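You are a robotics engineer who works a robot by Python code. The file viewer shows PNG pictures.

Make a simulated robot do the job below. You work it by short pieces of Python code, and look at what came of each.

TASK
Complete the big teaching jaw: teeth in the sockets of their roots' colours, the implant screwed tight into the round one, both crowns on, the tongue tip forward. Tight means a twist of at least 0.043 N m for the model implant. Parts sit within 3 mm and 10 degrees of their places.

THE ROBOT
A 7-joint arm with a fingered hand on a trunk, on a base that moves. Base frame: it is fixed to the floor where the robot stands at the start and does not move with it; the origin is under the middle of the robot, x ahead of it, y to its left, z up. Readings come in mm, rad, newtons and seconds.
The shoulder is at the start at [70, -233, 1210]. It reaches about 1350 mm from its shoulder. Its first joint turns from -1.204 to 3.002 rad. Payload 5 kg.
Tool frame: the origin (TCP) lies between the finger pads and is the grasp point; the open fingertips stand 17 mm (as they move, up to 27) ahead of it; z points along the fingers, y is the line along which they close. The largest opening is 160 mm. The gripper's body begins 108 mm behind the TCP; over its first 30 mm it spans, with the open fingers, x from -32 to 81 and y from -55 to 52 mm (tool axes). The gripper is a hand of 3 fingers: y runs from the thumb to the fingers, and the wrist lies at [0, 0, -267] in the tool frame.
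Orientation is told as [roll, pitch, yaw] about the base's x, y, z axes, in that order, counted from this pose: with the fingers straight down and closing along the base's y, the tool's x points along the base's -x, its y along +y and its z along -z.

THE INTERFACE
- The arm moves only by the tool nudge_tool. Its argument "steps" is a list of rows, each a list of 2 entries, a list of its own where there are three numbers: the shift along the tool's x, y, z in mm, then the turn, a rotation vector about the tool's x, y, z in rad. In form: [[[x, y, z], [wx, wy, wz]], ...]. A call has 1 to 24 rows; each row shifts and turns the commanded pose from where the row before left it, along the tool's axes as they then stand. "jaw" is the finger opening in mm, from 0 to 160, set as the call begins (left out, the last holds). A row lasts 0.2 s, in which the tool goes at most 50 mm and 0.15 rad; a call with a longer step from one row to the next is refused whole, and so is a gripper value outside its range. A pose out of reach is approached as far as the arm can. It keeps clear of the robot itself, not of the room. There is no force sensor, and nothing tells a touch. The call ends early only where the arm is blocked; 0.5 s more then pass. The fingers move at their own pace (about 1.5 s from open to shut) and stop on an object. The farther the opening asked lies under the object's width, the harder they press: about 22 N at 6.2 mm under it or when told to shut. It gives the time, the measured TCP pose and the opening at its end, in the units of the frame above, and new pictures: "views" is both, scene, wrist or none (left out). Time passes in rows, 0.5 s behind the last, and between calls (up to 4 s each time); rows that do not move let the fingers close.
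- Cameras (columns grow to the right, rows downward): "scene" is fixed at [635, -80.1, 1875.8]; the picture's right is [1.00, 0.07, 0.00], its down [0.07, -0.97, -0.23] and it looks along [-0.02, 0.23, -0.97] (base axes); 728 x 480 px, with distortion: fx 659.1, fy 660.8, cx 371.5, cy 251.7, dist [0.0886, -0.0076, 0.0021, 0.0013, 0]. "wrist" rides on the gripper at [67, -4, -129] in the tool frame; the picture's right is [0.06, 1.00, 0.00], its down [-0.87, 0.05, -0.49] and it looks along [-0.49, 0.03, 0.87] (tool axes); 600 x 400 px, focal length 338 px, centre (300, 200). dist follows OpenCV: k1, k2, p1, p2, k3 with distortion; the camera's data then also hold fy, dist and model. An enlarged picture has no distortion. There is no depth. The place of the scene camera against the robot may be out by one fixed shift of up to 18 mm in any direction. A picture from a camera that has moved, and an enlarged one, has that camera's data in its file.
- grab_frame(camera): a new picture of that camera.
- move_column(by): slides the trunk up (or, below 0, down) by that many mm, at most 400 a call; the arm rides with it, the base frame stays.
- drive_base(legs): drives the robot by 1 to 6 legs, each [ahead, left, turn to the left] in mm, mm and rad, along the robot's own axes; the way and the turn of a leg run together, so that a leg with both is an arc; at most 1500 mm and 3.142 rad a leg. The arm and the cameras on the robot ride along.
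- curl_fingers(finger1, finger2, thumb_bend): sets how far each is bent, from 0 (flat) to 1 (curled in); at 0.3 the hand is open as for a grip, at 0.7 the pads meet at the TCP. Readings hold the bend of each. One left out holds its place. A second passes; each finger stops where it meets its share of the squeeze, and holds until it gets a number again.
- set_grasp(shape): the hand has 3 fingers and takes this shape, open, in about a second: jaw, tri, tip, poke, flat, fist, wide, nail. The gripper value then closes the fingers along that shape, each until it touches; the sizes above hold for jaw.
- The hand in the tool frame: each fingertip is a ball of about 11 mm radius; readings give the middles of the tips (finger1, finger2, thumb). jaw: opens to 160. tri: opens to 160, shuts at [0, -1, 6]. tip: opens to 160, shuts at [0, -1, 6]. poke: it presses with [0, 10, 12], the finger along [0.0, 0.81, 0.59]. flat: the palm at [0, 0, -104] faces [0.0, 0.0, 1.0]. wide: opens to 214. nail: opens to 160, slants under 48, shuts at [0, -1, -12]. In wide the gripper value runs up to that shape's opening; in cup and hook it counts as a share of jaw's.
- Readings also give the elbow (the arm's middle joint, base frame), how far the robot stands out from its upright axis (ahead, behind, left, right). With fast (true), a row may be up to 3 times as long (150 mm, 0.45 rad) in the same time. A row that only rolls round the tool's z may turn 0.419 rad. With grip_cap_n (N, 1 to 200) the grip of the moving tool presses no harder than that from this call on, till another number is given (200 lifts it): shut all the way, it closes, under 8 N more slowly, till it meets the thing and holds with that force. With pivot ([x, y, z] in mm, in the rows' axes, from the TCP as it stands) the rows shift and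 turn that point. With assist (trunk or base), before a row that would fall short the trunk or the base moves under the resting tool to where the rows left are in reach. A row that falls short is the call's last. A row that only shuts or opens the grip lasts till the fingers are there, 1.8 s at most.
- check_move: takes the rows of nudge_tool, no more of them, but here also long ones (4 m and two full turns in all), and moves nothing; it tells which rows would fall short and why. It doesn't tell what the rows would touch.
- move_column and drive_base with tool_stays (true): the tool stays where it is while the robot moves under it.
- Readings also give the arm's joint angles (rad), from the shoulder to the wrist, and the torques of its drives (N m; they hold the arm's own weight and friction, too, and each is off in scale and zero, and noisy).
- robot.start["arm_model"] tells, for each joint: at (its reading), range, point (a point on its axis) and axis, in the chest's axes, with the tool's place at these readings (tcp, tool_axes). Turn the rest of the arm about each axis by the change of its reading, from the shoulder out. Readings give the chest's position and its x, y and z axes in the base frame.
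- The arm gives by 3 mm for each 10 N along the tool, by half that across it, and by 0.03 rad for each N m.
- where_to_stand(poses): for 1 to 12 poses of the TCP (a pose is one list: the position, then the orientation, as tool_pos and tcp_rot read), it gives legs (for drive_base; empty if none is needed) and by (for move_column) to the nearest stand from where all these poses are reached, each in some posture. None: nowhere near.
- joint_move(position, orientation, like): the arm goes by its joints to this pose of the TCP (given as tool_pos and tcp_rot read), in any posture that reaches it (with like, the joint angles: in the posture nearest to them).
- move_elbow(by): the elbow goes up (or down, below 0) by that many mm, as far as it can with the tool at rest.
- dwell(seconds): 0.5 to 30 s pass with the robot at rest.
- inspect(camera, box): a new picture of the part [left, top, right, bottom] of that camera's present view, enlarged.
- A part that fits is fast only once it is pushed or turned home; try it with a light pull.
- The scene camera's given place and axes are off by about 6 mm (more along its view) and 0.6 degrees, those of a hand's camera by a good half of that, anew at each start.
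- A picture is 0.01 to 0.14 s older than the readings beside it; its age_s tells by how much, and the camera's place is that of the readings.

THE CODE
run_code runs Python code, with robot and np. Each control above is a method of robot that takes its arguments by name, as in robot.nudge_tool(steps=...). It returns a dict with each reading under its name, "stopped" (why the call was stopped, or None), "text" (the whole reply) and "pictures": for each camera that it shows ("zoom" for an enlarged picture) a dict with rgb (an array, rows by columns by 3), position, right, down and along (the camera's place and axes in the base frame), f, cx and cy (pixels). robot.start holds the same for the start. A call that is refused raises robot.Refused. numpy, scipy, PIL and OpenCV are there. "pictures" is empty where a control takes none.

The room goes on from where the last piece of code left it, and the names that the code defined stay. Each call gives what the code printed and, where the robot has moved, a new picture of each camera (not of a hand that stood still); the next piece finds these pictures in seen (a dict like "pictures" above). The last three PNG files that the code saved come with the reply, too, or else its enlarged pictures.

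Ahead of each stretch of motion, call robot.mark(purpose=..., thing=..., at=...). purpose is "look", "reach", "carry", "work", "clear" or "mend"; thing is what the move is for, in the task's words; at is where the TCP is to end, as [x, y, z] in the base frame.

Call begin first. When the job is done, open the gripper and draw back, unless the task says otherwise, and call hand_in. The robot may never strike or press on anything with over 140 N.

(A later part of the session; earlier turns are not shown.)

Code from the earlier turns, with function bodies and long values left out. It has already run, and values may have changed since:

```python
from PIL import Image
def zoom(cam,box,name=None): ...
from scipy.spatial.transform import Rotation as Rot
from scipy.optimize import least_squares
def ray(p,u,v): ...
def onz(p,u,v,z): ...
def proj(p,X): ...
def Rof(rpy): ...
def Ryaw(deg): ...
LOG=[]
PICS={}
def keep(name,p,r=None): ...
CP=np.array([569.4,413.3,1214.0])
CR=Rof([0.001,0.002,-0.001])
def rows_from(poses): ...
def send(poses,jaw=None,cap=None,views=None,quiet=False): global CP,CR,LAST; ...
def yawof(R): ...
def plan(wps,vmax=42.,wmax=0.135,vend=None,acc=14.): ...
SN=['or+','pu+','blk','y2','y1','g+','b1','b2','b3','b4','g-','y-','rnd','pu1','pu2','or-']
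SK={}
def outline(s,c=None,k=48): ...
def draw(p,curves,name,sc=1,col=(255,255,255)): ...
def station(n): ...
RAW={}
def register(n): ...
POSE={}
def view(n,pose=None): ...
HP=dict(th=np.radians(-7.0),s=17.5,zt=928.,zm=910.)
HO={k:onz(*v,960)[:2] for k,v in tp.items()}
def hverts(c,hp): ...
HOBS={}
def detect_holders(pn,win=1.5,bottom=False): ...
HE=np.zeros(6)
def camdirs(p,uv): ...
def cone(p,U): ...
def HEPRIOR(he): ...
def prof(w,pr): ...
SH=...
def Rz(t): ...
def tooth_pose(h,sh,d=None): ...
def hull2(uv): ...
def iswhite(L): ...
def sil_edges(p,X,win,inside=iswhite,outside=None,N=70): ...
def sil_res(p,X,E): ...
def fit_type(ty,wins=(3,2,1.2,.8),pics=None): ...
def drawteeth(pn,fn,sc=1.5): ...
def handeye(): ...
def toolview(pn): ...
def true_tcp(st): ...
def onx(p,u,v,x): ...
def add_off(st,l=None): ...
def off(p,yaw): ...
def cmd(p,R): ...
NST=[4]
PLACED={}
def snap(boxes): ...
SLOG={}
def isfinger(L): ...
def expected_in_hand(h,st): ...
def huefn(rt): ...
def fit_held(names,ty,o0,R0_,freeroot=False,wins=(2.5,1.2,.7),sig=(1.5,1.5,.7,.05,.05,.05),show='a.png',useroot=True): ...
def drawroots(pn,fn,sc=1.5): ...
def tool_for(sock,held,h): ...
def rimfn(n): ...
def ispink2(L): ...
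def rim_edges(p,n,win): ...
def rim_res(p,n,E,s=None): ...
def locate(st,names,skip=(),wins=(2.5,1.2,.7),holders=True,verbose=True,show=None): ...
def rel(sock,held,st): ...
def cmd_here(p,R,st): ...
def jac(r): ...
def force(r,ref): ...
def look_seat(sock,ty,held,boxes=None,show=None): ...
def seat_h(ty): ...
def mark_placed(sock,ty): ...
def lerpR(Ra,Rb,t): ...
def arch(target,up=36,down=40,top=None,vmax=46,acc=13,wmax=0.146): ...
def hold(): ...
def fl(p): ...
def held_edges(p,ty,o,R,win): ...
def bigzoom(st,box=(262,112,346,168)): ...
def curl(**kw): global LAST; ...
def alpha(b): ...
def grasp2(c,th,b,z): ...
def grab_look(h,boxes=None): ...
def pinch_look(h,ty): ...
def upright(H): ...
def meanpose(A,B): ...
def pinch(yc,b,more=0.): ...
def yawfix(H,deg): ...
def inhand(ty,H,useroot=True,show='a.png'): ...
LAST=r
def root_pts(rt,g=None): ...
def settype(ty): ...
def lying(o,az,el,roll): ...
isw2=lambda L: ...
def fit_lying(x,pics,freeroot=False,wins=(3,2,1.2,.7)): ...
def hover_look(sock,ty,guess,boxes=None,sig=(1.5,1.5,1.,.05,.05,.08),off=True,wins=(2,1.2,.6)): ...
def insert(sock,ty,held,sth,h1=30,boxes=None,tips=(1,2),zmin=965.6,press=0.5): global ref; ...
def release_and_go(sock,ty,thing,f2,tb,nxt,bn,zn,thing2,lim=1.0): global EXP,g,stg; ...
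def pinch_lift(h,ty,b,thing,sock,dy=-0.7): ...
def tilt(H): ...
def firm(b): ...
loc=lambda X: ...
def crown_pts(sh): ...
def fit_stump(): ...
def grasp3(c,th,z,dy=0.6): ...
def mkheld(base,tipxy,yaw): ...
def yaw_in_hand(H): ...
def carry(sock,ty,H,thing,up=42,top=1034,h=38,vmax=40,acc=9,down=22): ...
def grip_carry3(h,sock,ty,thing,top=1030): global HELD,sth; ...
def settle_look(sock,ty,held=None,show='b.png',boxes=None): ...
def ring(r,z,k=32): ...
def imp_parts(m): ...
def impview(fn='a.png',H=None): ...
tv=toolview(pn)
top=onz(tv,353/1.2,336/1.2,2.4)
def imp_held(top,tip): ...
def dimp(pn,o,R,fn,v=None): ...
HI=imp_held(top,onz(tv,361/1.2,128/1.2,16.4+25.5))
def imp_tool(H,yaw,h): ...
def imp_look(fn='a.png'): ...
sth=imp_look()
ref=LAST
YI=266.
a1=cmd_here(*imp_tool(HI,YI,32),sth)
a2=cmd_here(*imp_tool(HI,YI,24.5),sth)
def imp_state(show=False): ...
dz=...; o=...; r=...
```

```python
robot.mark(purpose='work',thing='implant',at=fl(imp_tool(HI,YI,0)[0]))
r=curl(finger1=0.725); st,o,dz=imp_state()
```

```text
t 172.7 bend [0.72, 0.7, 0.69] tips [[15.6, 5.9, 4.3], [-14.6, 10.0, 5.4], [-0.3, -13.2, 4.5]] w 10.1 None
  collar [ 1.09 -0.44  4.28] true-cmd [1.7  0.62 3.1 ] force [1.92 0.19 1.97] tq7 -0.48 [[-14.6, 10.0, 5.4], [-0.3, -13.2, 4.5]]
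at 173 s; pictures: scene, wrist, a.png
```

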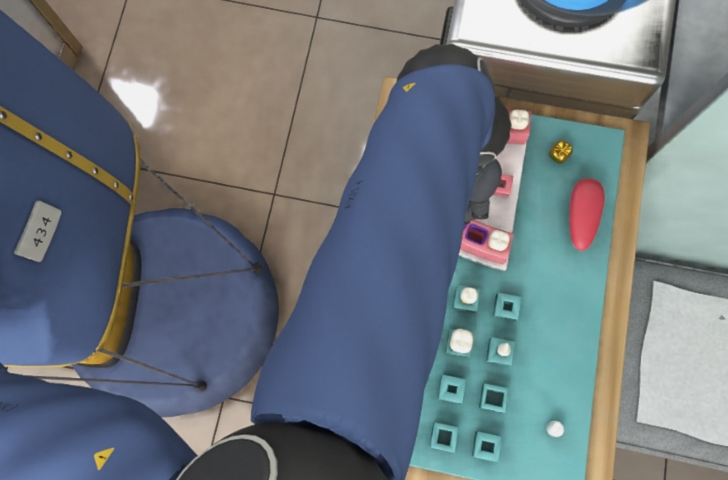

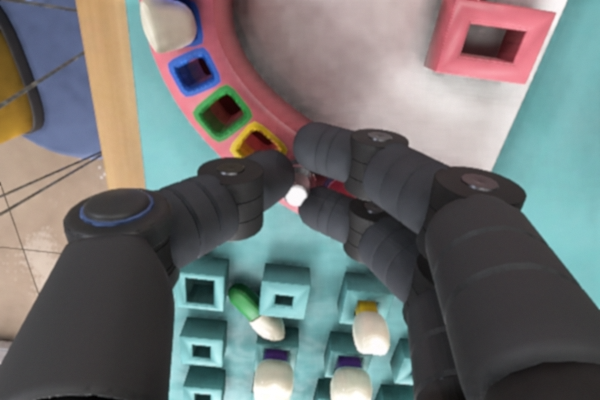

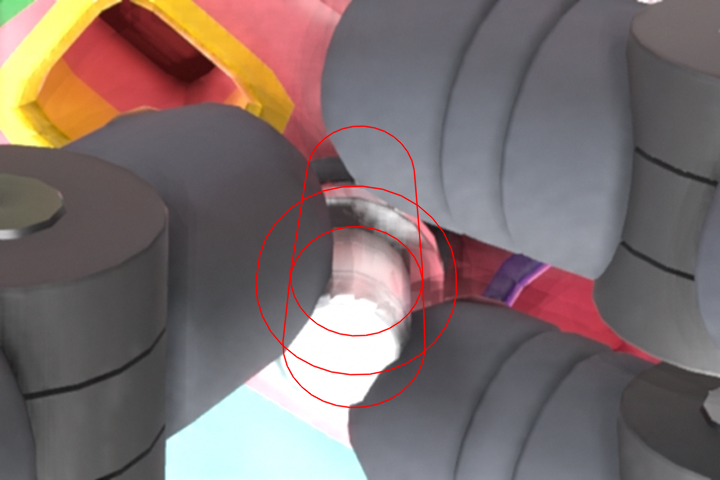

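```python
tv=toolview(st+'b'); top2=onz(tv,342/1.2,352/1.2,2.2); print(top2,top)
HI=(HI[0]+(top2-top)*[1,1,1],HI[1])
OF=np.array([0.7,1.1,1.8])
def screw(y0,y1,h0,h1,H=None):
    H=H or HI; n=int(np.ceil(abs(y1-y0)/8.3))+2; u=np.ones(n); u[[0,-1]]=0.35; u[[1,-2]]=0.75; u=np.cumsum(u)/u.sum()
    out=[]
    for t in u:
        p,R=imp_tool(H,y0+(y1-y0)*t,h0+(h1-h0)*t); out.append((p-OF,Rz(np.radians(0.3))@R))
    return out
ps=screw(YI,YI-170,2.9,1.7); print(len(ps),ps[0][0]-CP)
print(robot.check_move(steps=rows_from(ps))['text'])
r=send(ps); print(r['joint angles'],r['joint torques']); st,o,dz=imp_state()
```

```text
[-7.83 -1.46  2.2 ] [-7.88 -0.47  2.4 ]
23 [ 1.34 -0.26 -0.33]
every row is in reach
fingertips at the last pose, as now bent (base frame): [[719.0, 183.0, 966.0], [712.0, 213.0, 965.0], [737.0, 200.0, 966.0]]
t 177.8 n 23 cmd [724.   198.46 968.93] err [-1.3   1.64  4.27] rot err [ 0.04 -0.37 -0.5 ] w 10.4 stop None
[2.072, 0.284, -1.908, 2.014, -1.199, 0.325, 0.038] [37.83, -1.37, 10.5, -2.08, 0.11, 0.29, -0.48]
  collar [-0.9   0.19  3.74] true-cmd [-0.28  1.29  3.84] force [5.85 0.67 0.46] tq7 -0.48 [[-14.6, 10.0, 5.4], [0.1, -14.8, 7.1]]
at 178 s; pictures: scene, wrist, a.png
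```

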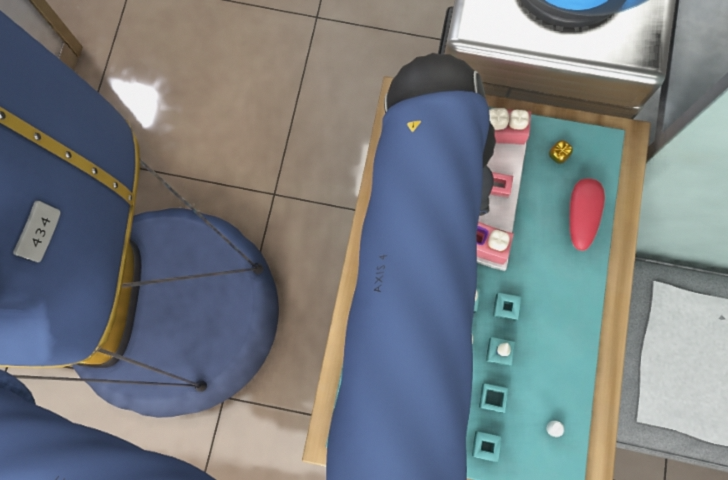

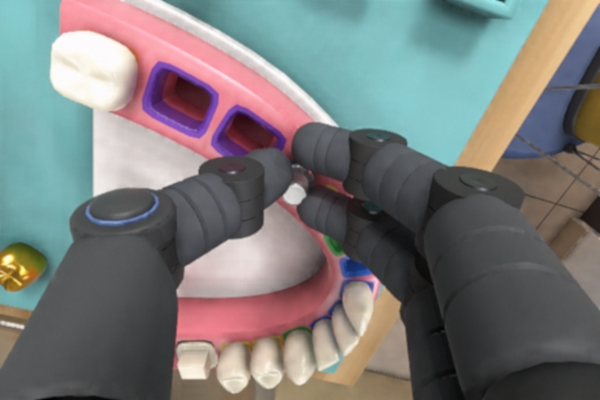

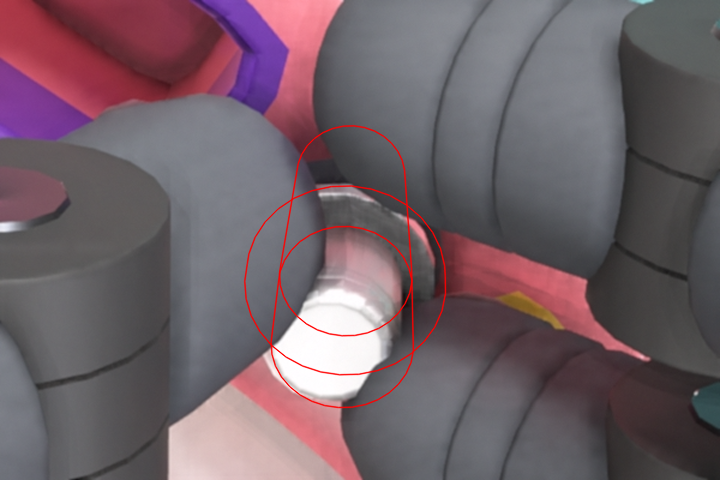

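```python
def imp_height(pn,u,v):
    p=view(pn); o,d=ray(p,u/1.2,v/1.2); c=SK['rnd']['c']; t=((c[:2]-o[:2])@d[:2])/(d[:2]@d[:2]); X=o+t*d
    pt,R=true_tcp(station(pn)); print(pn,'collar height',round(X[2]-14-c[2],2),'side miss',(X-c)[:2],'top in hand',R.T@(X-pt)); return X[2]-14-c[2],R.T@(X-pt)
print(NST)
imp_height('W89b',354,353); imp_height('W90b',342,352); imp_height('W91b',330,351)
n=bigzoom(st,(262,160,332,212)); Image.fromarray(PICS[n]['rgb']).save('a.png')
Image.fromarray(PICS['W89b']['rgb']).save('b.png')
```

```text
[92]
W89b collar height 5.19 side miss [ 0.02 -0.  ] top in hand [-7.64 -0.47  1.79]
W90b collar height 5.1 side miss [ 0.1 -0. ] top in hand [-7.5  -1.48  1.6 ]
W91b collar height 4.22 side miss [0.08 0.01] top in hand [-7.54 -2.48  1.74]
at 178 s; pictures: a.png, b.png
```

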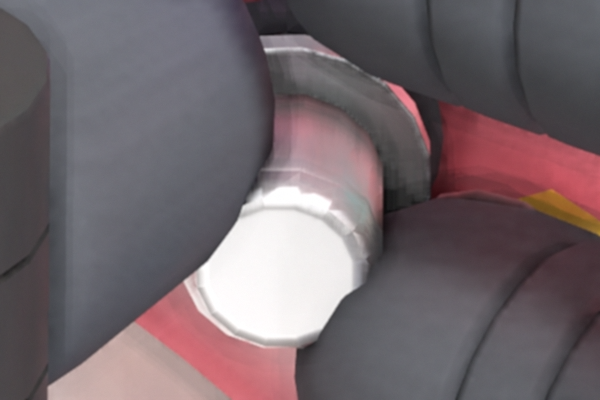

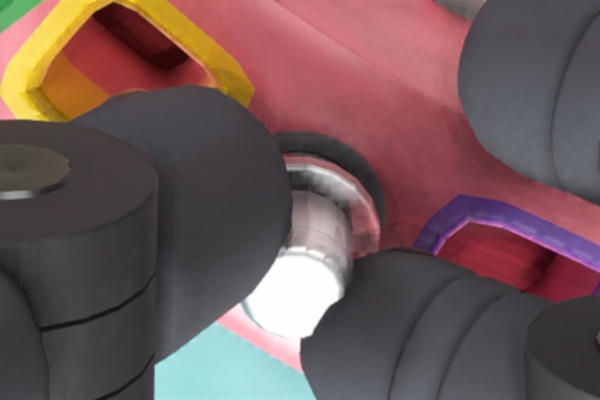

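```python
def hi_from_top(t,Hrot=None):
    Rr=HI[1] if Hrot is None else Hrot; return np.array(t)-Rr[:,2]*14.,Rr
HI=hi_from_top([-7.54,-2.2,1.74])
ps=screw(96,-66,3.4,2.5); print(len(ps),ps[0][0]-CP)
print(robot.check_move(steps=rows_from(ps))['text'])
r=send(ps); print(r['joint angles'],r['joint torques']); st,o,dz=imp_state()
```

```text
22 [-1.13  0.29  1.21]
every row is in reach
fingertips at the last pose, as now bent (base frame): [[723.0, 230.0, 967.0], [739.0, 205.0, 966.0], [710.0, 208.0, 964.0]]
t 182.7 n 22 cmd [723.65 214.2  969.25] err [-1.25  0.5   1.85] rot err [-0.06  0.13 -0.13] w 10.4 stop None
[2.035, 0.26, -1.871, 1.965, -1.244, 0.365, 2.841] [43.41, 2.4, 14.15, -3.23, -0.68, -0.57, -0.46]
  collar [ 0.09 -0.5   2.21] true-cmd [0.8  0.6  1.52] force [ 4.68  2.7  -9.79] tq7 -0.46 [[-15.4, 10.3, 4.3], [-0.2, -15.1, 3.5]]
at 183 s; pictures: scene, wrist, a.png
```

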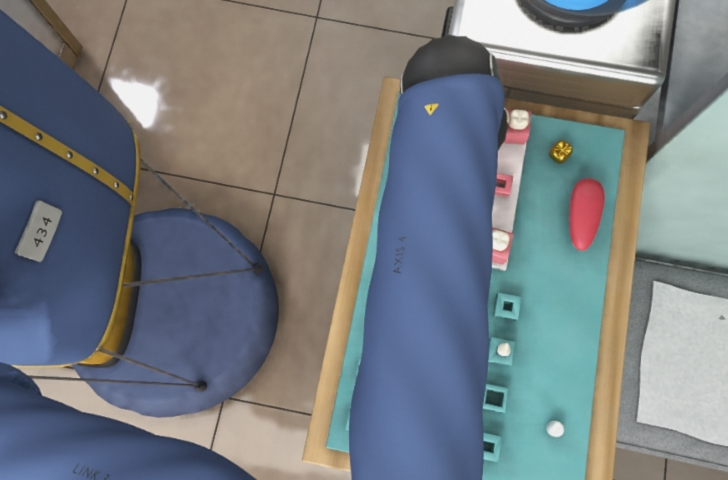

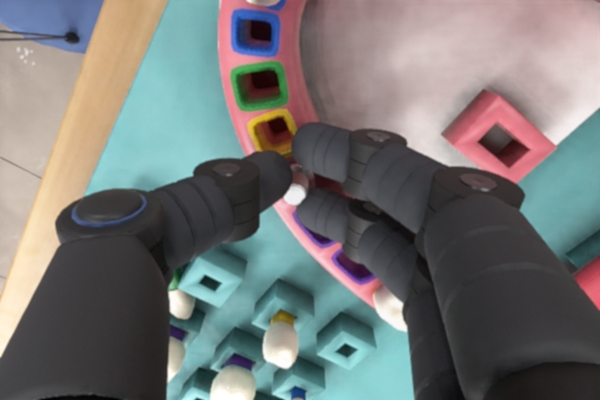

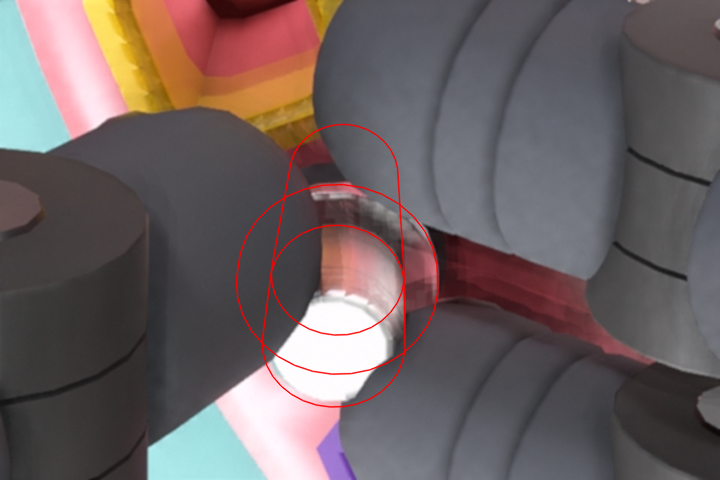

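```python
def top_fit(pn,h0):
    """height of the implant from the outline of its flat top"""
    p=view(pn); c=SK['rnd']['c']; x=np.array([0.,h0+14,4.9]); az=p['position'][:2]-c[:2]; az/=np.linalg.norm(az); side=np.r_[-az[1],az[0],0]
    bright=lambda S:(S[...,0]>np.nanpercentile(S[...,0],60)-3)
    for win in(1.2,.6):
        X=ring(x[2],x[1],48)+c+side*x[0]; E,mp=sil_edges(p,X,win,inside=lambda S:np.hypot(S[...,1],S[...,2])<9,outside=lambda S:np.ones(S.shape[:2],bool),N=90)
        o=least_squares(lambda y:np.r_[sil_res(p,ring(y[2],y[1],48)+c+side*y[0],E)*mp/.1,(y[2]-4.9)/.2],x,loss='cauchy'); x=o.x
    return x
imp_height(st+'b',332,353)
r=curl(finger2=0.645,thumb_bend=0.65)
def imp_free(h):
    st,nm=snap([[170,0,430,175],[262,150,342,215],[150,200,450,400],[0,0,250,170],[380,0,600,170]])
    p,R=locate(st,[nm[0]]+nm[2:],holders=True,verbose=False); dimp(nm[1],SK['rnd']['c']+[0,0,h],np.eye(3),'a.png')
    print('TCP',p,'true-cmd',p-CP,'axis in hand',R.T@(SK['rnd']['c']+[0,0,h+14]-p)); return st
st=imp_free(3.0)
```

```text
W92b collar height 3.45 side miss [-0.19 -0.09] top in hand [-7.04 -2.33  0.51]
t 183.7 bend [0.72, 0.64, 0.65] tips [[15.6, 5.9, 4.3], [-15.6, 22.8, 5.9], [-0.1, -21.8, 4.4]] w 16.6 None
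TCP [724.54 213.79 972.23] true-cmd [ 0.88 -0.41  2.98] axis in hand [-6.09 -1.75  2.41]
at 184 s; pictures: scene, wrist, a.png
```

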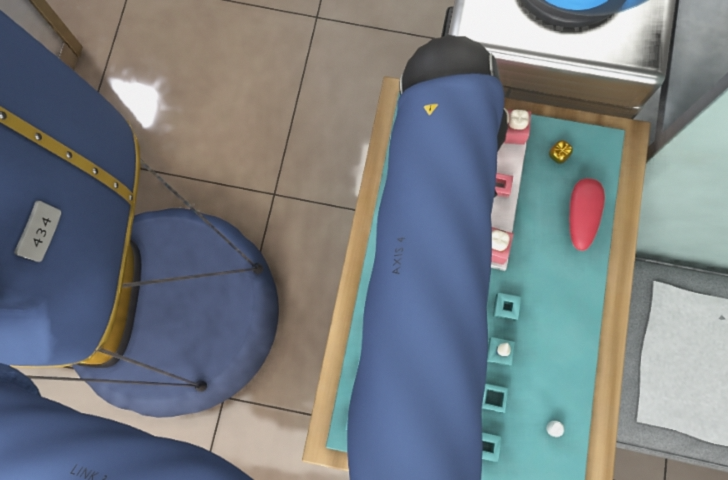

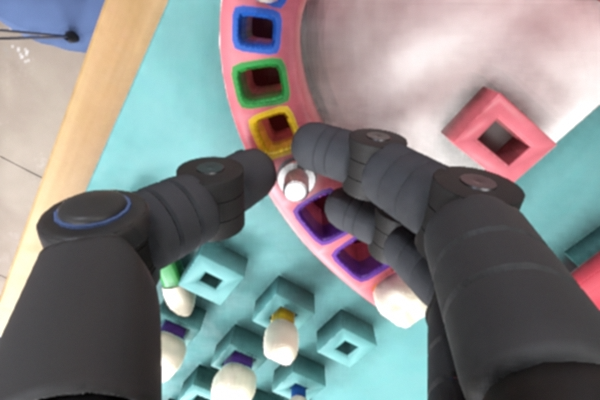

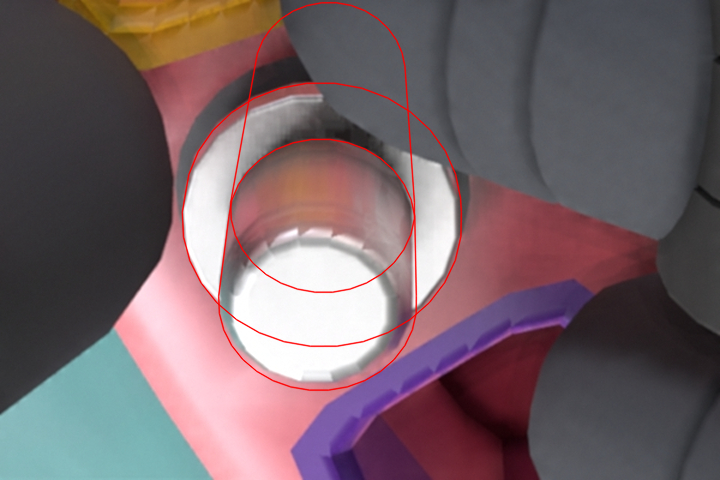

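```python
imp_height(st+'b',314,310)
def send(poses,jaw=None,cap=None,views=None,quiet=False,fast=False):
    global CP,CR,LAST
    assert len(poses)<=24,len(poses)
    kw={}
    if jaw is not None: kw['jaw']=float(jaw)
    if cap is not None: kw['grip_cap_n']=float(cap)
    if fast: kw['fast']=True
    r=robot.nudge_tool(steps=rows_from(poses),**kw)
    CP,CR=np.array(poses[-1][0],float),poses[-1][1].copy(); LAST=r
    e=np.array(r['tool_pos'])-CP; er=np.degrees(Rot.from_matrix(Rof(r['tcp_rot'])@CR.T).as_rotvec())
    LOG.append(dict(cp=CP.copy(),cr=CR.copy(),r={k:v for k,v in r.items() if k!='pictures'}))
    if not quiet: print('t',r['t'],'n',len(poses),'cmd',CP,'err',e,'rot err',er,'w',r['width'],'stop',r['stopped'])
    return r
AX=np.array([-7.6,-0.5,0])
def around(yaw,z,ax=None): R=Ryaw(yaw); return np.r_[SK['rnd']['c'][:2],z]-R@(AX if ax is None else ax)-OF,Rz(np.radians(0.3))@R
def ease(n): u=np.ones(n); u[[0,-1]]=0.3; u[[1,-2]]=0.7; return np.cumsum(u)/u.sum()
def windback(y0,y1,z1):
    z0=CP[2]+OF[2]; ps=[around(y0+(y1-y0)*t,z0+(z1-z0)*t+3.5*min(1,6*t,6*(1-t))) for t in ease(20)]
    return send(ps,fast=True)
r=windback(-66,266,972.3); print(r['joint angles']); st=imp_free(3.3)
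```

```text
W93b collar height 2.71 side miss [-0.18 -0.08] top in hand [-6.09 -1.94  2.71]
t 188.0 n 20 cmd [725.71 213.95 970.5 ] err [-0.01  0.65  1.1 ] rot err [-0.22  0.13 -0.15] w 16.5 stop None
[2.361, 0.098, -2.285, 2.007, -0.717, 0.485, -2.815]
TCP [726.92 214.51 973.16] true-cmd [1.21 0.57 2.66] axis in hand [-7.1  -1.02  3.03]
at 188 s; pictures: scene, wrist, a.png
```

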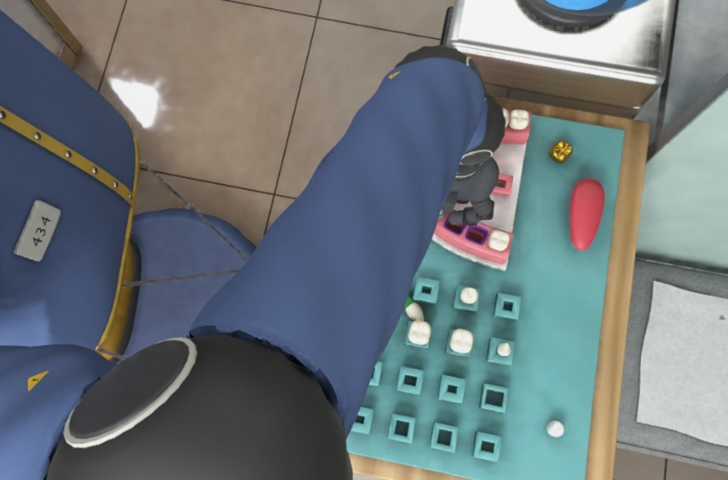

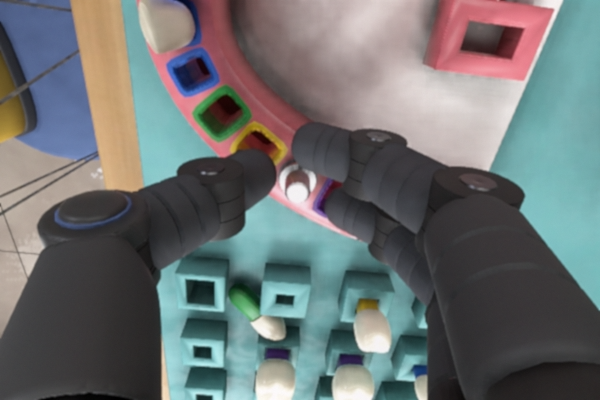

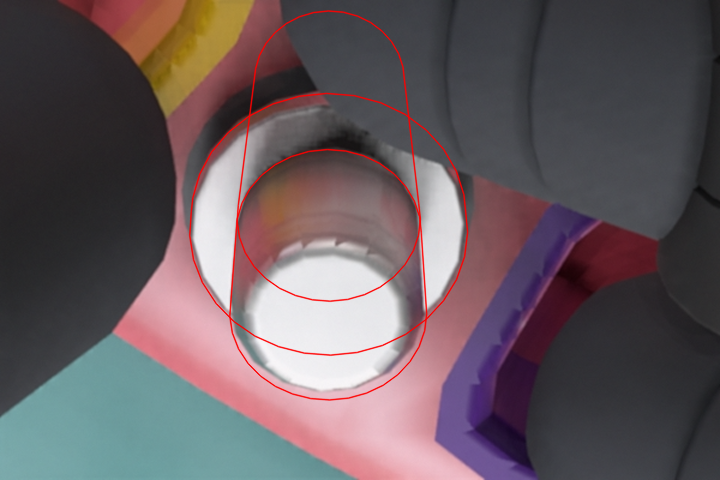

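```python
imp_height(st+'b',328,318)
OF=np.array([0.9,0.8,2.5]); AX=np.array([-7.5,-1.0,0])
r=send([around(266,972.0)],quiet=True)
r=curl(finger2=0.728,thumb_bend=0.712); firm(6.)
def stroke(y0,y1,z0,z1,n=24):
    r=send([around(y0+(y1-y0)*t,z0+(z1-z0)*t) for t in ease(n)],fast=True); print(r['joint angles'],r['joint torques'],r['fingertips']); firm(6.); return r
r=stroke(266,-66,972.0,970.4)
st=imp_free(1.2)
```

```text
W94b collar height 2.68 side miss [-0.01  0.  ] top in hand [-7.1  -1.04  3.66]
t 189.5 bend [0.72, 0.69, 0.7] tips [[15.6, 5.9, 4.3], [-14.5, 11.7, 6.5], [-0.8, -10.6, 3.7]] w 7.9 None
tip distance 26.3 over width 14.3
t 194.6 n 24 cmd [722.34 213.96 967.9 ] err [-3.14  0.24  3.2 ] rot err [-0.3   0.11  0.04] w 7.2 stop None
[2.019, 0.267, -1.848, 1.977, -1.264, 0.339, 2.847] [42.46, 1.07, 12.97, -6.76, 0.41, -3.54, -0.52] [[15.6, 5.9, 4.3], [-14.8, 12.2, 6.2], [0.4, -9.6, 3.3]]
tip distance 26.7 over width 14.7
TCP [721.21 214.45 970.69] true-cmd [-1.13  0.49  2.79] axis in hand [-8.04  0.96  2.65]
at 195 s; pictures: scene, wrist, a.png
```

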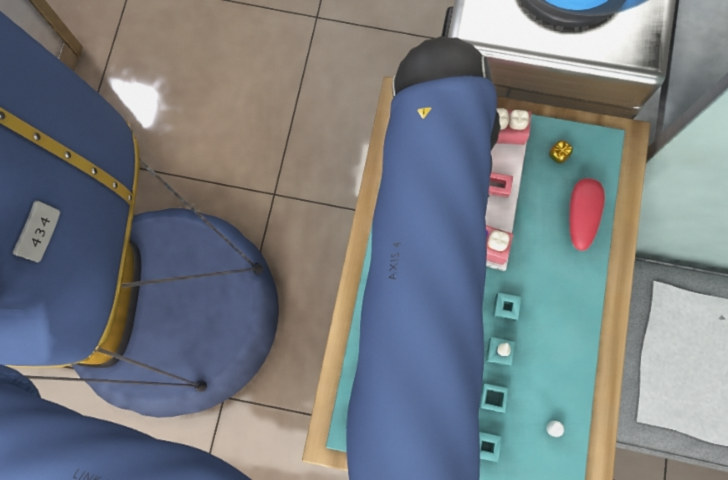

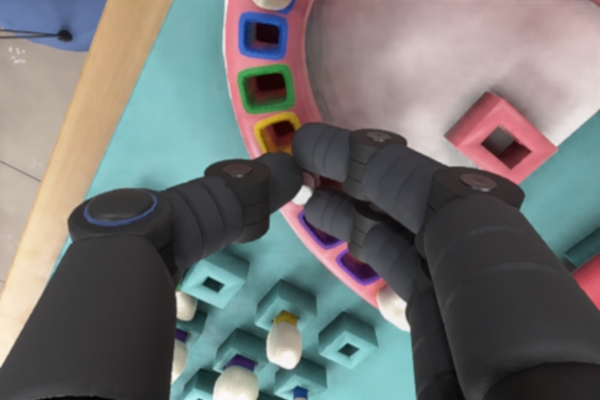

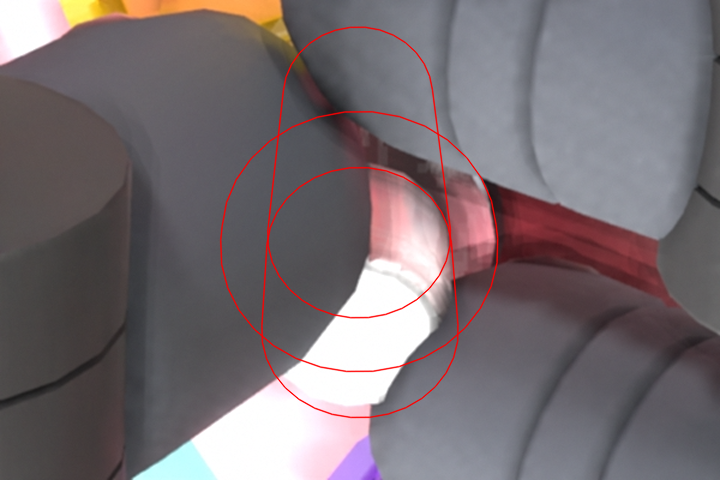

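```python
r=curl(finger2=0.645,thumb_bend=0.65); st=imp_free(0.8); Image.open('a.png').save('b.png')
r=windback(-66,266,971.2); st2=imp_free(0.8)
```

```text
t 195.9 bend [0.72, 0.62, 0.66] tips [[15.6, 5.9, 4.3], [-15.1, 24.4, 6.9], [-0.6, -18.6, 3.2]] w 13.4 None
TCP [724.64 214.65 972.16] true-cmd [2.3  0.69 4.26] axis in hand [-6.8  -2.27  4.54]
t 200.4 n 20 cmd [726.   214.11 968.7 ] err [ 0.1  -1.01  1.4 ] rot err [-0.11  0.12 -0.32] w 16.9 stop None
TCP [727.66 214.03 971.12] true-cmd [ 1.66 -0.09  2.42] axis in hand [-6.67 -1.79  3.49]
at 200 s; pictures: scene, wrist, b.png, a.png
```

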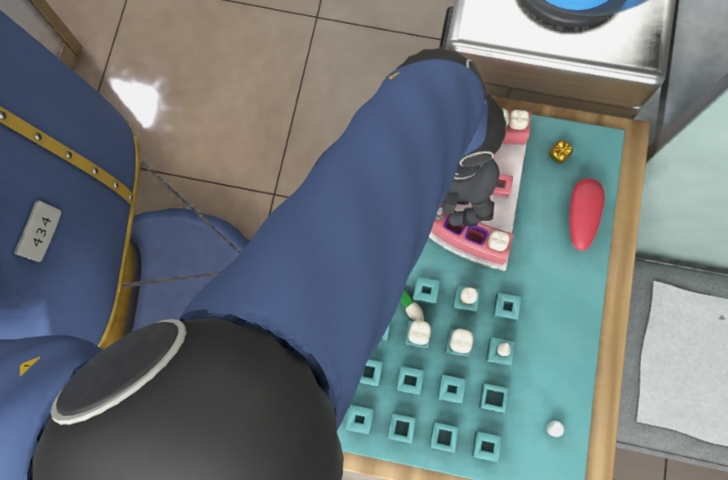

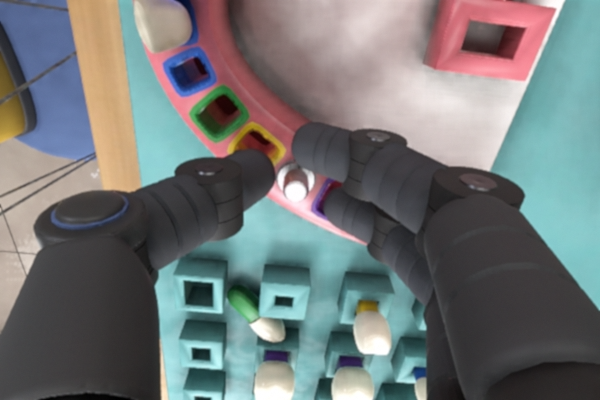

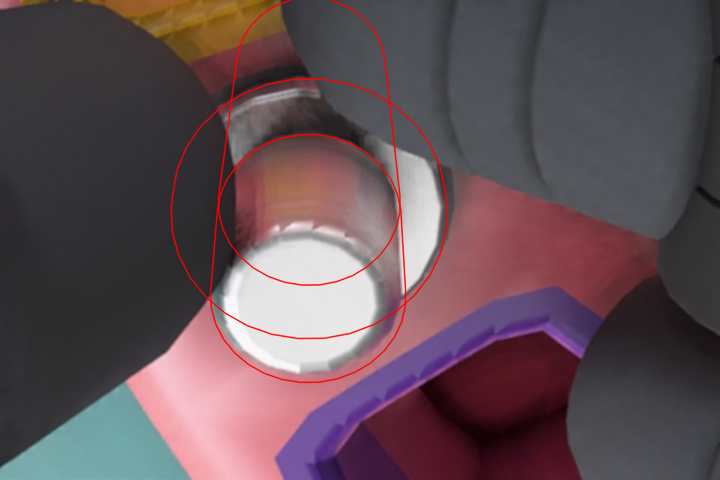

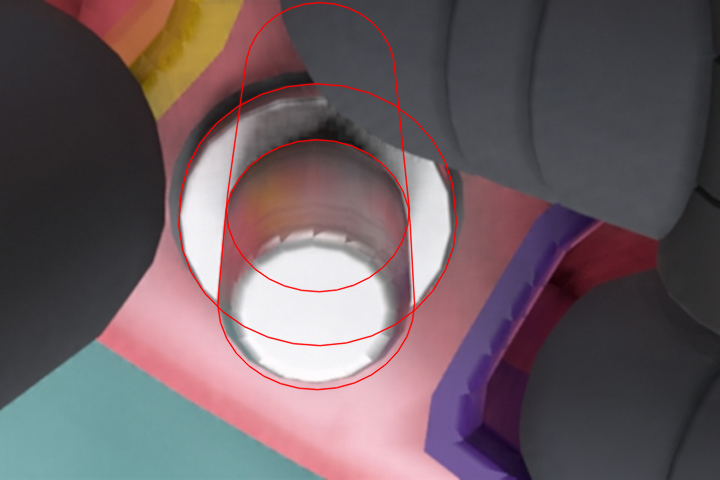

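```python
imp_height(st+'b',301,300); imp_height(st2+'b',316,310)
print([ (round(yawof(l['cr'])),l['r']['joint torques'][6]) for l in LOG[-22:]])
rr=robot.grab_frame(camera='wrist'); print(rr['text'][:400])
rr=robot.check_move(steps=[[[0,0,0],[0,0,0]]]); print(rr.keys())
```

```text
W96b collar height 0.05 side miss [-0.4 -0.2] top in hand [-6.82 -2.71  5.28]
W97b collar height 0.49 side miss [-0.01  0.  ] top in hand [-6.67 -1.79  3.8 ]
[(-112, -0.24), (-112, -0.45), (-112, -0.44), (-112, -0.52), (-112, -0.47), (-112, -0.43), (-110, -0.43), (-94, -0.42), (-94, -0.46), (-94, -0.46), (-94, -0.43), (-94, -0.43), (-94, -0.48), (96, -0.48), (-66, -0.46), (-66, -0.39), (-94, -0.41), (-94, -0.43), (-94, -0.4), (-66, -0.52), (-66, -0.41), (-94, -0.53)]
taken
dict_keys(['stopped', 'text', 'every row is in reach', 'fingertips at the last pose, as now bent (base frame)', 'pictures'])
at 200 s; pictures: scene, wrist
```

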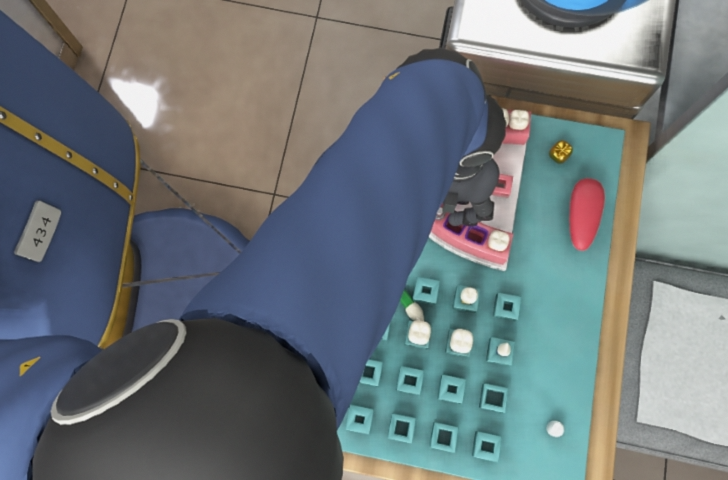

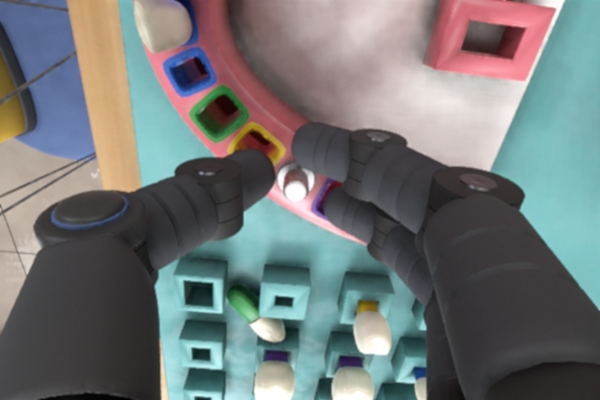

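```python
OF=np.array([1.2,0.3,2.5]); AX=np.array([-7.5,-0.8,0])
r=send([around(266,970.6)],quiet=True)
r=curl(finger2=0.73,thumb_bend=0.704); firm(6.)
def topzoom(fn):
    st,nm=snap([[170,0,430,175],[270,160,330,210],[150,200,450,400],[0,0,250,170],[380,0,600,170]])
    p,R=locate(st,[nm[0]]+nm[2:],holders=True,verbose=False); Image.fromarray(PICS[nm[1]]['rgb']).save(fn)
    print('TCP',p,'true-cmd',p-CP,'axis in hand',R.T@(SK['rnd']['c']+[0,0,13.5]-p)); return st
s1=topzoom('a.png')
r=stroke(266,56,970.6,969.9,n=20); s2=topzoom('b.png')
```

```text
t 202.3 bend [0.72, 0.71, 0.7] tips [[15.6, 5.9, 4.3], [-14.7, 10.2, 4.4], [0.3, -15.9, 7.6]] w 11.4 None
tip distance 30.3 over width 18.3
TCP [727.53 215.54 972.5 ] true-cmd [2.03 0.92 4.4 ] axis in hand [-8.18 -1.5   6.16]
t 206.6 n 20 cmd [719.32 201.43 967.4 ] err [1.58 0.97 3.4 ] rot err [-0.24 -0.05 -0.15] w 8.9 stop None
[2.114, 0.26, -1.962, 2.005, -1.14, 0.372, 0.742] [38.26, -0.77, 11.82, -3.04, 0.3, -0.15, -0.42] [[15.6, 5.9, 4.3], [-15.7, 3.3, 1.9], [-0.1, -11.3, 5.6]]
tip distance 21.7 over width 9.7
TCP [720.53 203.02 972.74] true-cmd [1.21 1.59 5.34] axis in hand [-6.44 -1.51  6.39]
at 207 s; pictures: scene, wrist, a.png, b.png
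```

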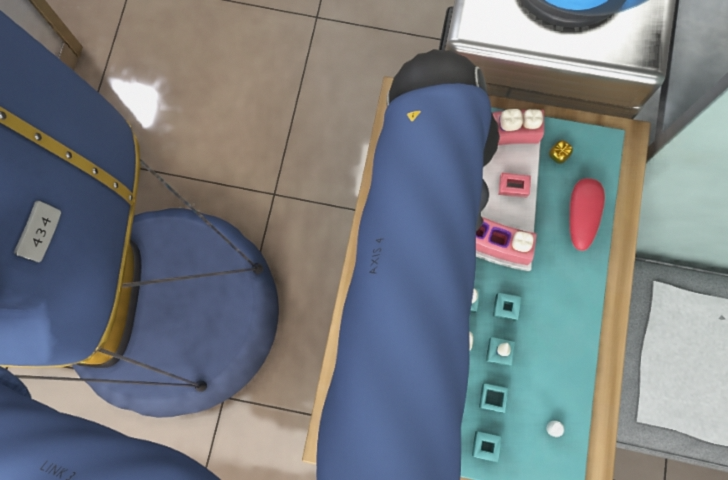

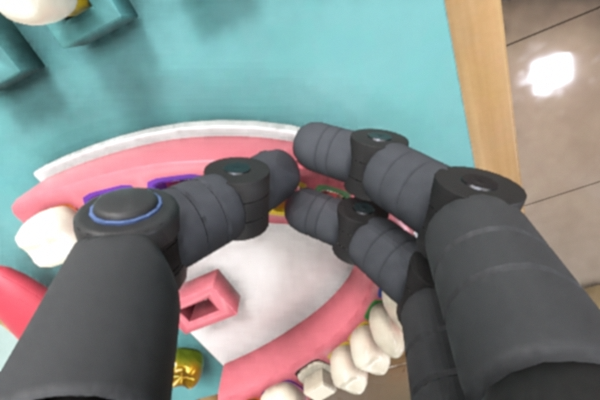

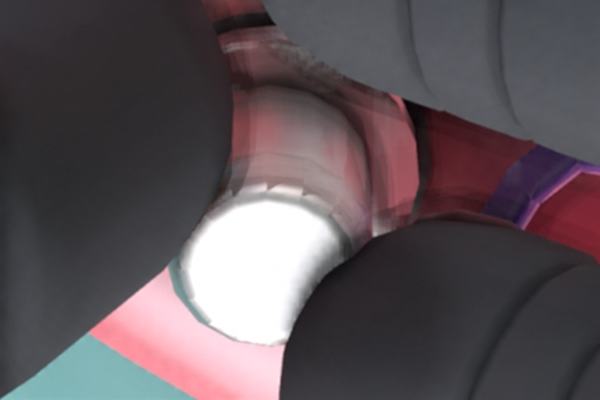

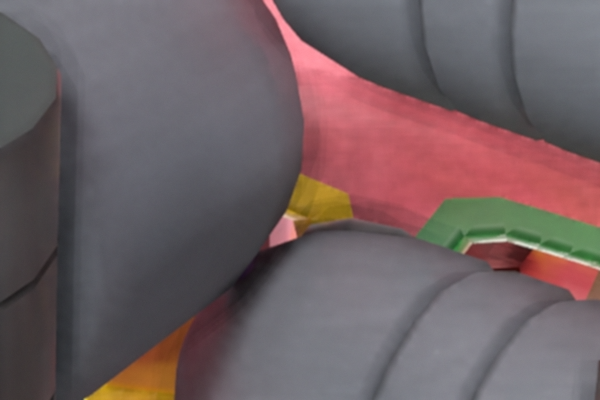

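```python
robot.mark(purpose='mend',thing='implant',at=fl(CP+[0,0,34]))
r=send(plan([(CP+[0,0,34],CR)],vmax=12,acc=4)); print(r['fingertips'])
st,nm=snap([[0,90,300,290],[250,90,450,230],[150,200,450,400],[0,0,250,170],[150,130,330,250]])
Image.fromarray(PICS[nm[0]]['rgb']).save('a.png'); Image.fromarray(PICS[nm[2]]['rgb']).save('b.png')
keep('Si',zoom('scene',[450,95,620,280],'c.png')); register('Si')
```

```text
t 208.1 n 6 cmd [ 719.32  201.43 1001.4 ] err [ 0.28 -0.93  1.1 ] rot err [-0.25  0.24 -0.21] w 7.1 stop None
[[15.6, 5.9, 4.3], [-15.7, 3.3, 1.9], [0.1, -10.3, 5.1]]
at 208 s; pictures: scene, wrist, a.png, b.png, c.png
```

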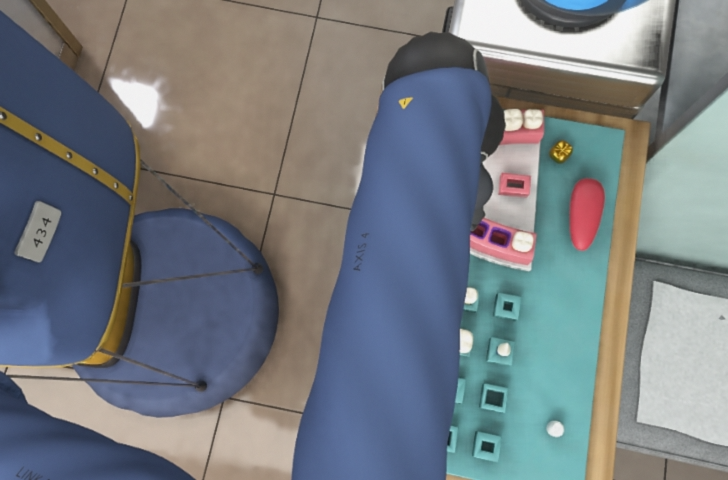

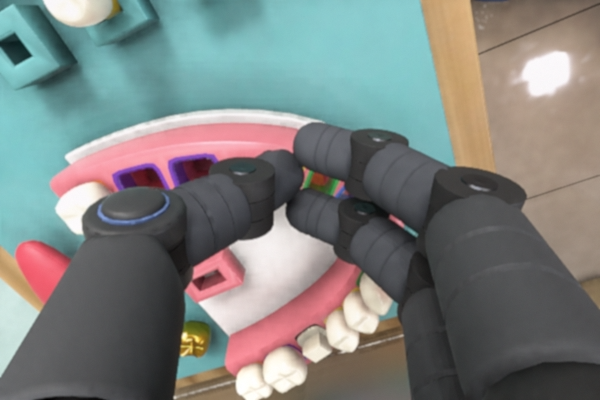

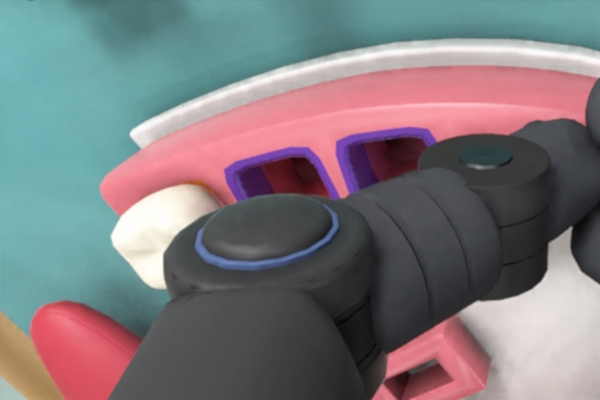

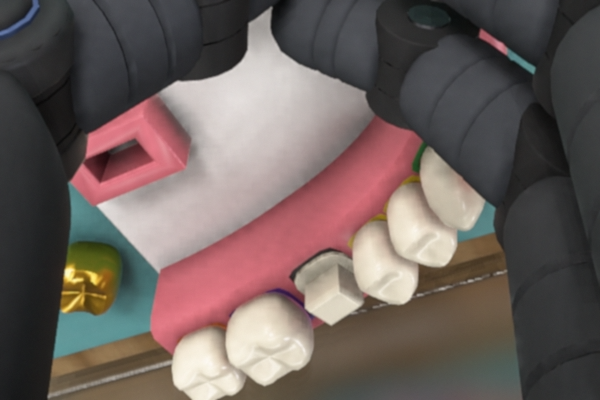

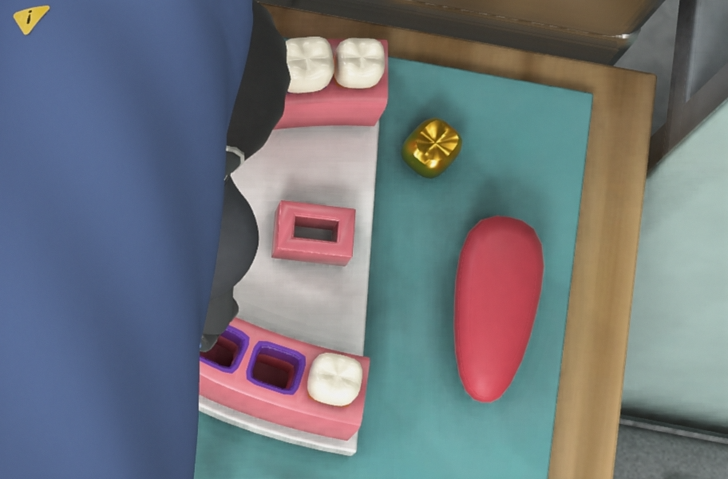

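```python
import copy
SK0=copy.deepcopy(SK); JC=np.array([770.,270.]); JAW=np.zeros(3)
def jawT(X,j):
    X=np.atleast_2d(np.array(X,float)).copy(); X[:,:2]=(X[:,:2]-JC)@Rz(j[2])[:2,:2].T+JC+j[:2]; return X
def set_jaw(j):
    global JAW
    JAW=np.array(j,float)
    for n in SN: SK[n]['c']=jawT(SK0[n]['c'],j)[0]; SK[n]['th']=SK0[n]['th']+j[2]
    for n,v in list(PLACED.items()):
        if v is not None: mark_placed(n,v[0])
z=SK['or+']['c'][2]; vi=view('Si')
old=np.array([[857.25,377.94,z],[834.33,185.03,z],SK0['pu2']['c']]); new=np.array([onz(vi,388,39,z),onz(vi,369,359,z),onz(vi,277,366,z)])
j=least_squares(lambda j:(jawT(old,j)-new)[:,:2].ravel(),[0,0,0]); print(j.x[:2],np.degrees(j.x[2]),j.fun); set_jaw(j.x)
def locate_j(st,names,scene=(),wins=(2.5,1.2,.7),sj=(3,3,.03),skip=(),verbose=True):
    """camera pose and jaw pose together"""
    o0,R0_=RAW[st]; pri=(o0+R0_@HE[:3]+[1.0,-0.3,0.4],R0_@Rot.from_rotvec(HE[3:]).as_matrix()); j0=JAW.copy()
    def mk(x): return pri[0]+x[:3],Rot.from_rotvec(x[3:6]).as_matrix()@pri[1]
    x=np.r_[np.zeros(6),j0]; POSE[st]=pri
    for win in wins:
        So=[];Ho=[];T=[]
        for pn in list(names)+list(scene):
            p=view(pn); Hh,W=p['rgb'].shape[:2]
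            def inview(X,m=0):
                if (X-p['position'])@p['along']<40: return False
                uv=proj(p,X)[0]; return -m<uv[0]<W+m and -m<uv[1]<Hh+m
            for n in SN:
                if n not in PLACED and n not in skip and inview(SK[n]['c'],40):
                    E,mp=rim_edges(p,n,win)
                    if len(E)>7: So.append((pn,n,E))
            if pn in names and detect_holders(pn,win):
                h=HOBS[pn]; X=np.array([(lambda V:V[o[1]]+(V[o[2]]-V[o[1]])*o[3])(hverts(HO[o[0]],HP)) for o in h])
                Ho.append((pn,X,np.array([o[4] for o in h]),np.array([o[5] for o in h]),np.array([o[6] for o in h])))
            for n,v in PLACED.items():
                if v is None or n in skip or not inview(v[1]): continue
                X=crown_pts(SH[v[0]])@v[2].T+v[1]; E,mp=sil_edges(p,X,win,N=40)
                X0=crown_pts(SH[v[0]])@Rz(SK0[n]['th']).T+SK0[n]['c']+[0,0,seat_h(v[0])]
                if len(E)>8: T.append((pn,X0,E,mp/1.0))
        def res(x,split=False):
            P=mk(x); r=[np.zeros(0)]; V=lambda pn:view(pn,P) if pn in names else view(pn)
            for pn,n,E in So: r.append(rim_res(V(pn),n,E,dict(SK0[n],c=jawT(SK0[n]['c'],x[6:])[0],th=SK0[n]['th']+x[8]))/0.25)
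            for pn,X,uv,nr,mp in Ho: r.append(((proj(V(pn),X)-uv)*nr).sum(1)*mp/0.4)
            for pn,X,E,mp in T: r.append(sil_res(V(pn),jawT(X,x[6:]),E)*mp)
            r=np.concatenate(r)
            if split: return r
            return np.r_[np.sign(r)*np.sqrt(2*(np.sqrt(1+r*r)-1)),x[:3]/0.8,x[3:6]/0.002,(x[6:]-j0)/sj]
        x=least_squares(res,x,x_scale=[1,1,1,.003,.003,.003,1,1,.01],max_nfev=15).x; POSE[st]=mk(x); set_jaw(x[6:])
    p,R=true_tcp(st); l=SLOG[st]
    if verbose: print(st,'rims',[(s[1],len(s[2])) for s in So],'hold',sum(len(h[1]) for h in Ho),'teeth',len(T),'med',np.median(np.abs(res(x,True))).round(2),'\n  jaw',JAW[:2],np.degrees(JAW[2]).round(2),'change',(JAW-j0)[:2],np.degrees(JAW[2]-j0[2]).round(2),'TCP',p,'true-cmd',p-l['cp'])
    return p,R
p,R=locate_j(st,nm[:4],scene=['Si'])
print('socket shifts',{n:np.linalg.norm(SK[n]['c']-SK0[n]['c']).round(1) for n in('or+','b3','rnd','or-')},SK['rnd']['c'])
draw(view('Si'),[outline(s) for s in SK.values()],'a.png'); draw(view(nm[0]),[outline(s) for s in SK.values()],'b.png')
```

```text
[27.03 -2.41] 4.032283723481425 [ 0.16 -0.18  0.44  0.91 -0.59 -0.72]
W100 rims [('pu1', 29), ('pu2', 34), ('b4', 8), ('g-', 13), ('pu1', 22), ('pu2', 13), ('pu1', 33), ('pu2', 60)] hold 10 teeth 10 med 0.19 
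  jaw [26.94 -2.82] 4.12 change [-0.09 -0.4 ] 0.09 TCP [ 719.77  202.22 1003.6 ] true-cmd [0.45 0.79 2.2 ]
socket shifts {'or+': np.float64(20.4), 'b3': np.float64(28.5), 'rnd': np.float64(32.1), 'or-': np.float64(34.0)} [756.92 201.64 952.85]
at 208 s; pictures: a.png, b.png
```

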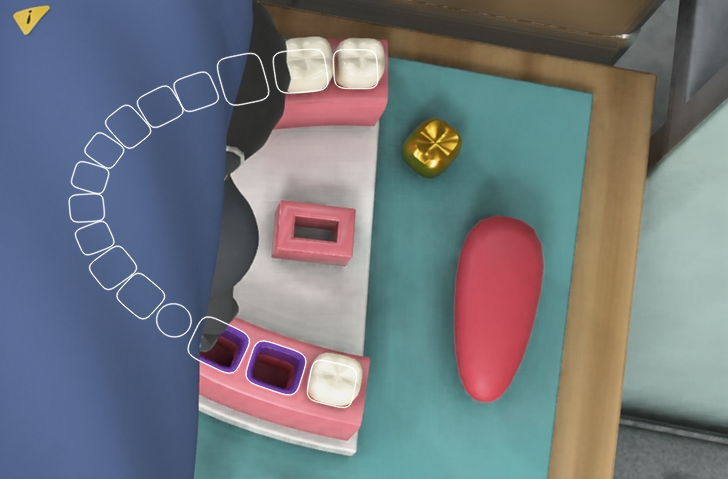

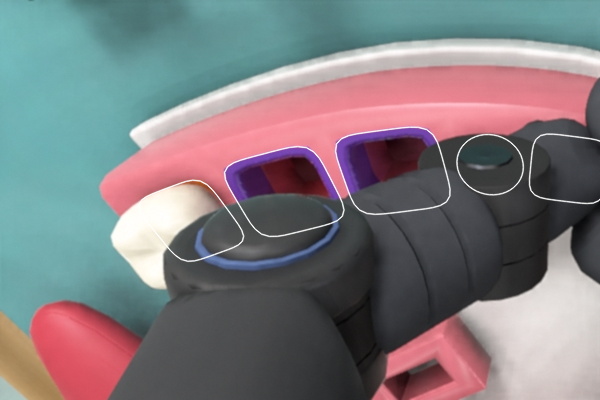

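```python
r=curl(finger1=0.715,finger2=0.645,thumb_bend=0.65)
OF=np.array([1.2,0.4,2.4]); AX=np.array([-7.5,-0.3,0])
a=around(250,978); y0=yawof(CR); p0=CP.copy()
ps=[]
for t in ease(16):
    u=min(1,t*1.5); u=u*u*(3-2*u); v=max(0,(t-0.45)/0.55); v=v*v*(3-2*v)
    pp,Rr=around(y0+(250-y0)*t,1000); q=p0+(pp-p0)*u; q[2]=p0[2]+(a[0][2]-p0[2])*v; ps.append((q,Rr))
r=send(ps,fast=True); print(r['joint angles'],r['fingertips'])
def imp_free(h,fn='a.png',box=(262,145,342,210)):
    st,nm=snap([[170,0,430,175],box,[150,200,450,400],[0,0,250,170],[380,0,600,170]])
    p,R=locate_j(st,[nm[0]]+nm[2:],sj=(1,1,.01),skip=['rnd']); dimp(nm[1],SK['rnd']['c']+[0,0,h],np.eye(3),fn)
    print('axis in hand',R.T@(SK['rnd']['c']+[0,0,h+14]-p)); return st
st=imp_free(-0.5)
```

```text
t 208.9 bend [0.71, 0.64, 0.65] tips [[14.8, 8.3, 4.7], [-15.7, 22.9, 5.7], [-0.1, -21.7, 6.1]] w 17.9 None
t 212.5 n 16 cmd [758.57 208.19 975.6 ] err [-0.17 -0.59  2.  ] rot err [ 0.08  0.22 -0.54] w 18.6 stop None
[2.323, 0.126, -2.271, 1.939, -0.778, 0.508, -2.609] [[14.8, 8.3, 4.7], [-15.7, 22.9, 5.7], [0.3, -21.8, 5.2]]
W101 rims [('b4', 34), ('g-', 44), ('y-', 28), ('b4', 58), ('g-', 43), ('y-', 10)] hold 60 teeth 2 med 0.15 
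  jaw [26.66 -2.44] 4.21 change [-0.28  0.38] 0.09 TCP [759.29 208.25 978.27] true-cmd [0.72 0.07 2.67]
axis in hand [-6.79 -0.17 11.92]
at 213 s; pictures: scene, wrist, a.png
```

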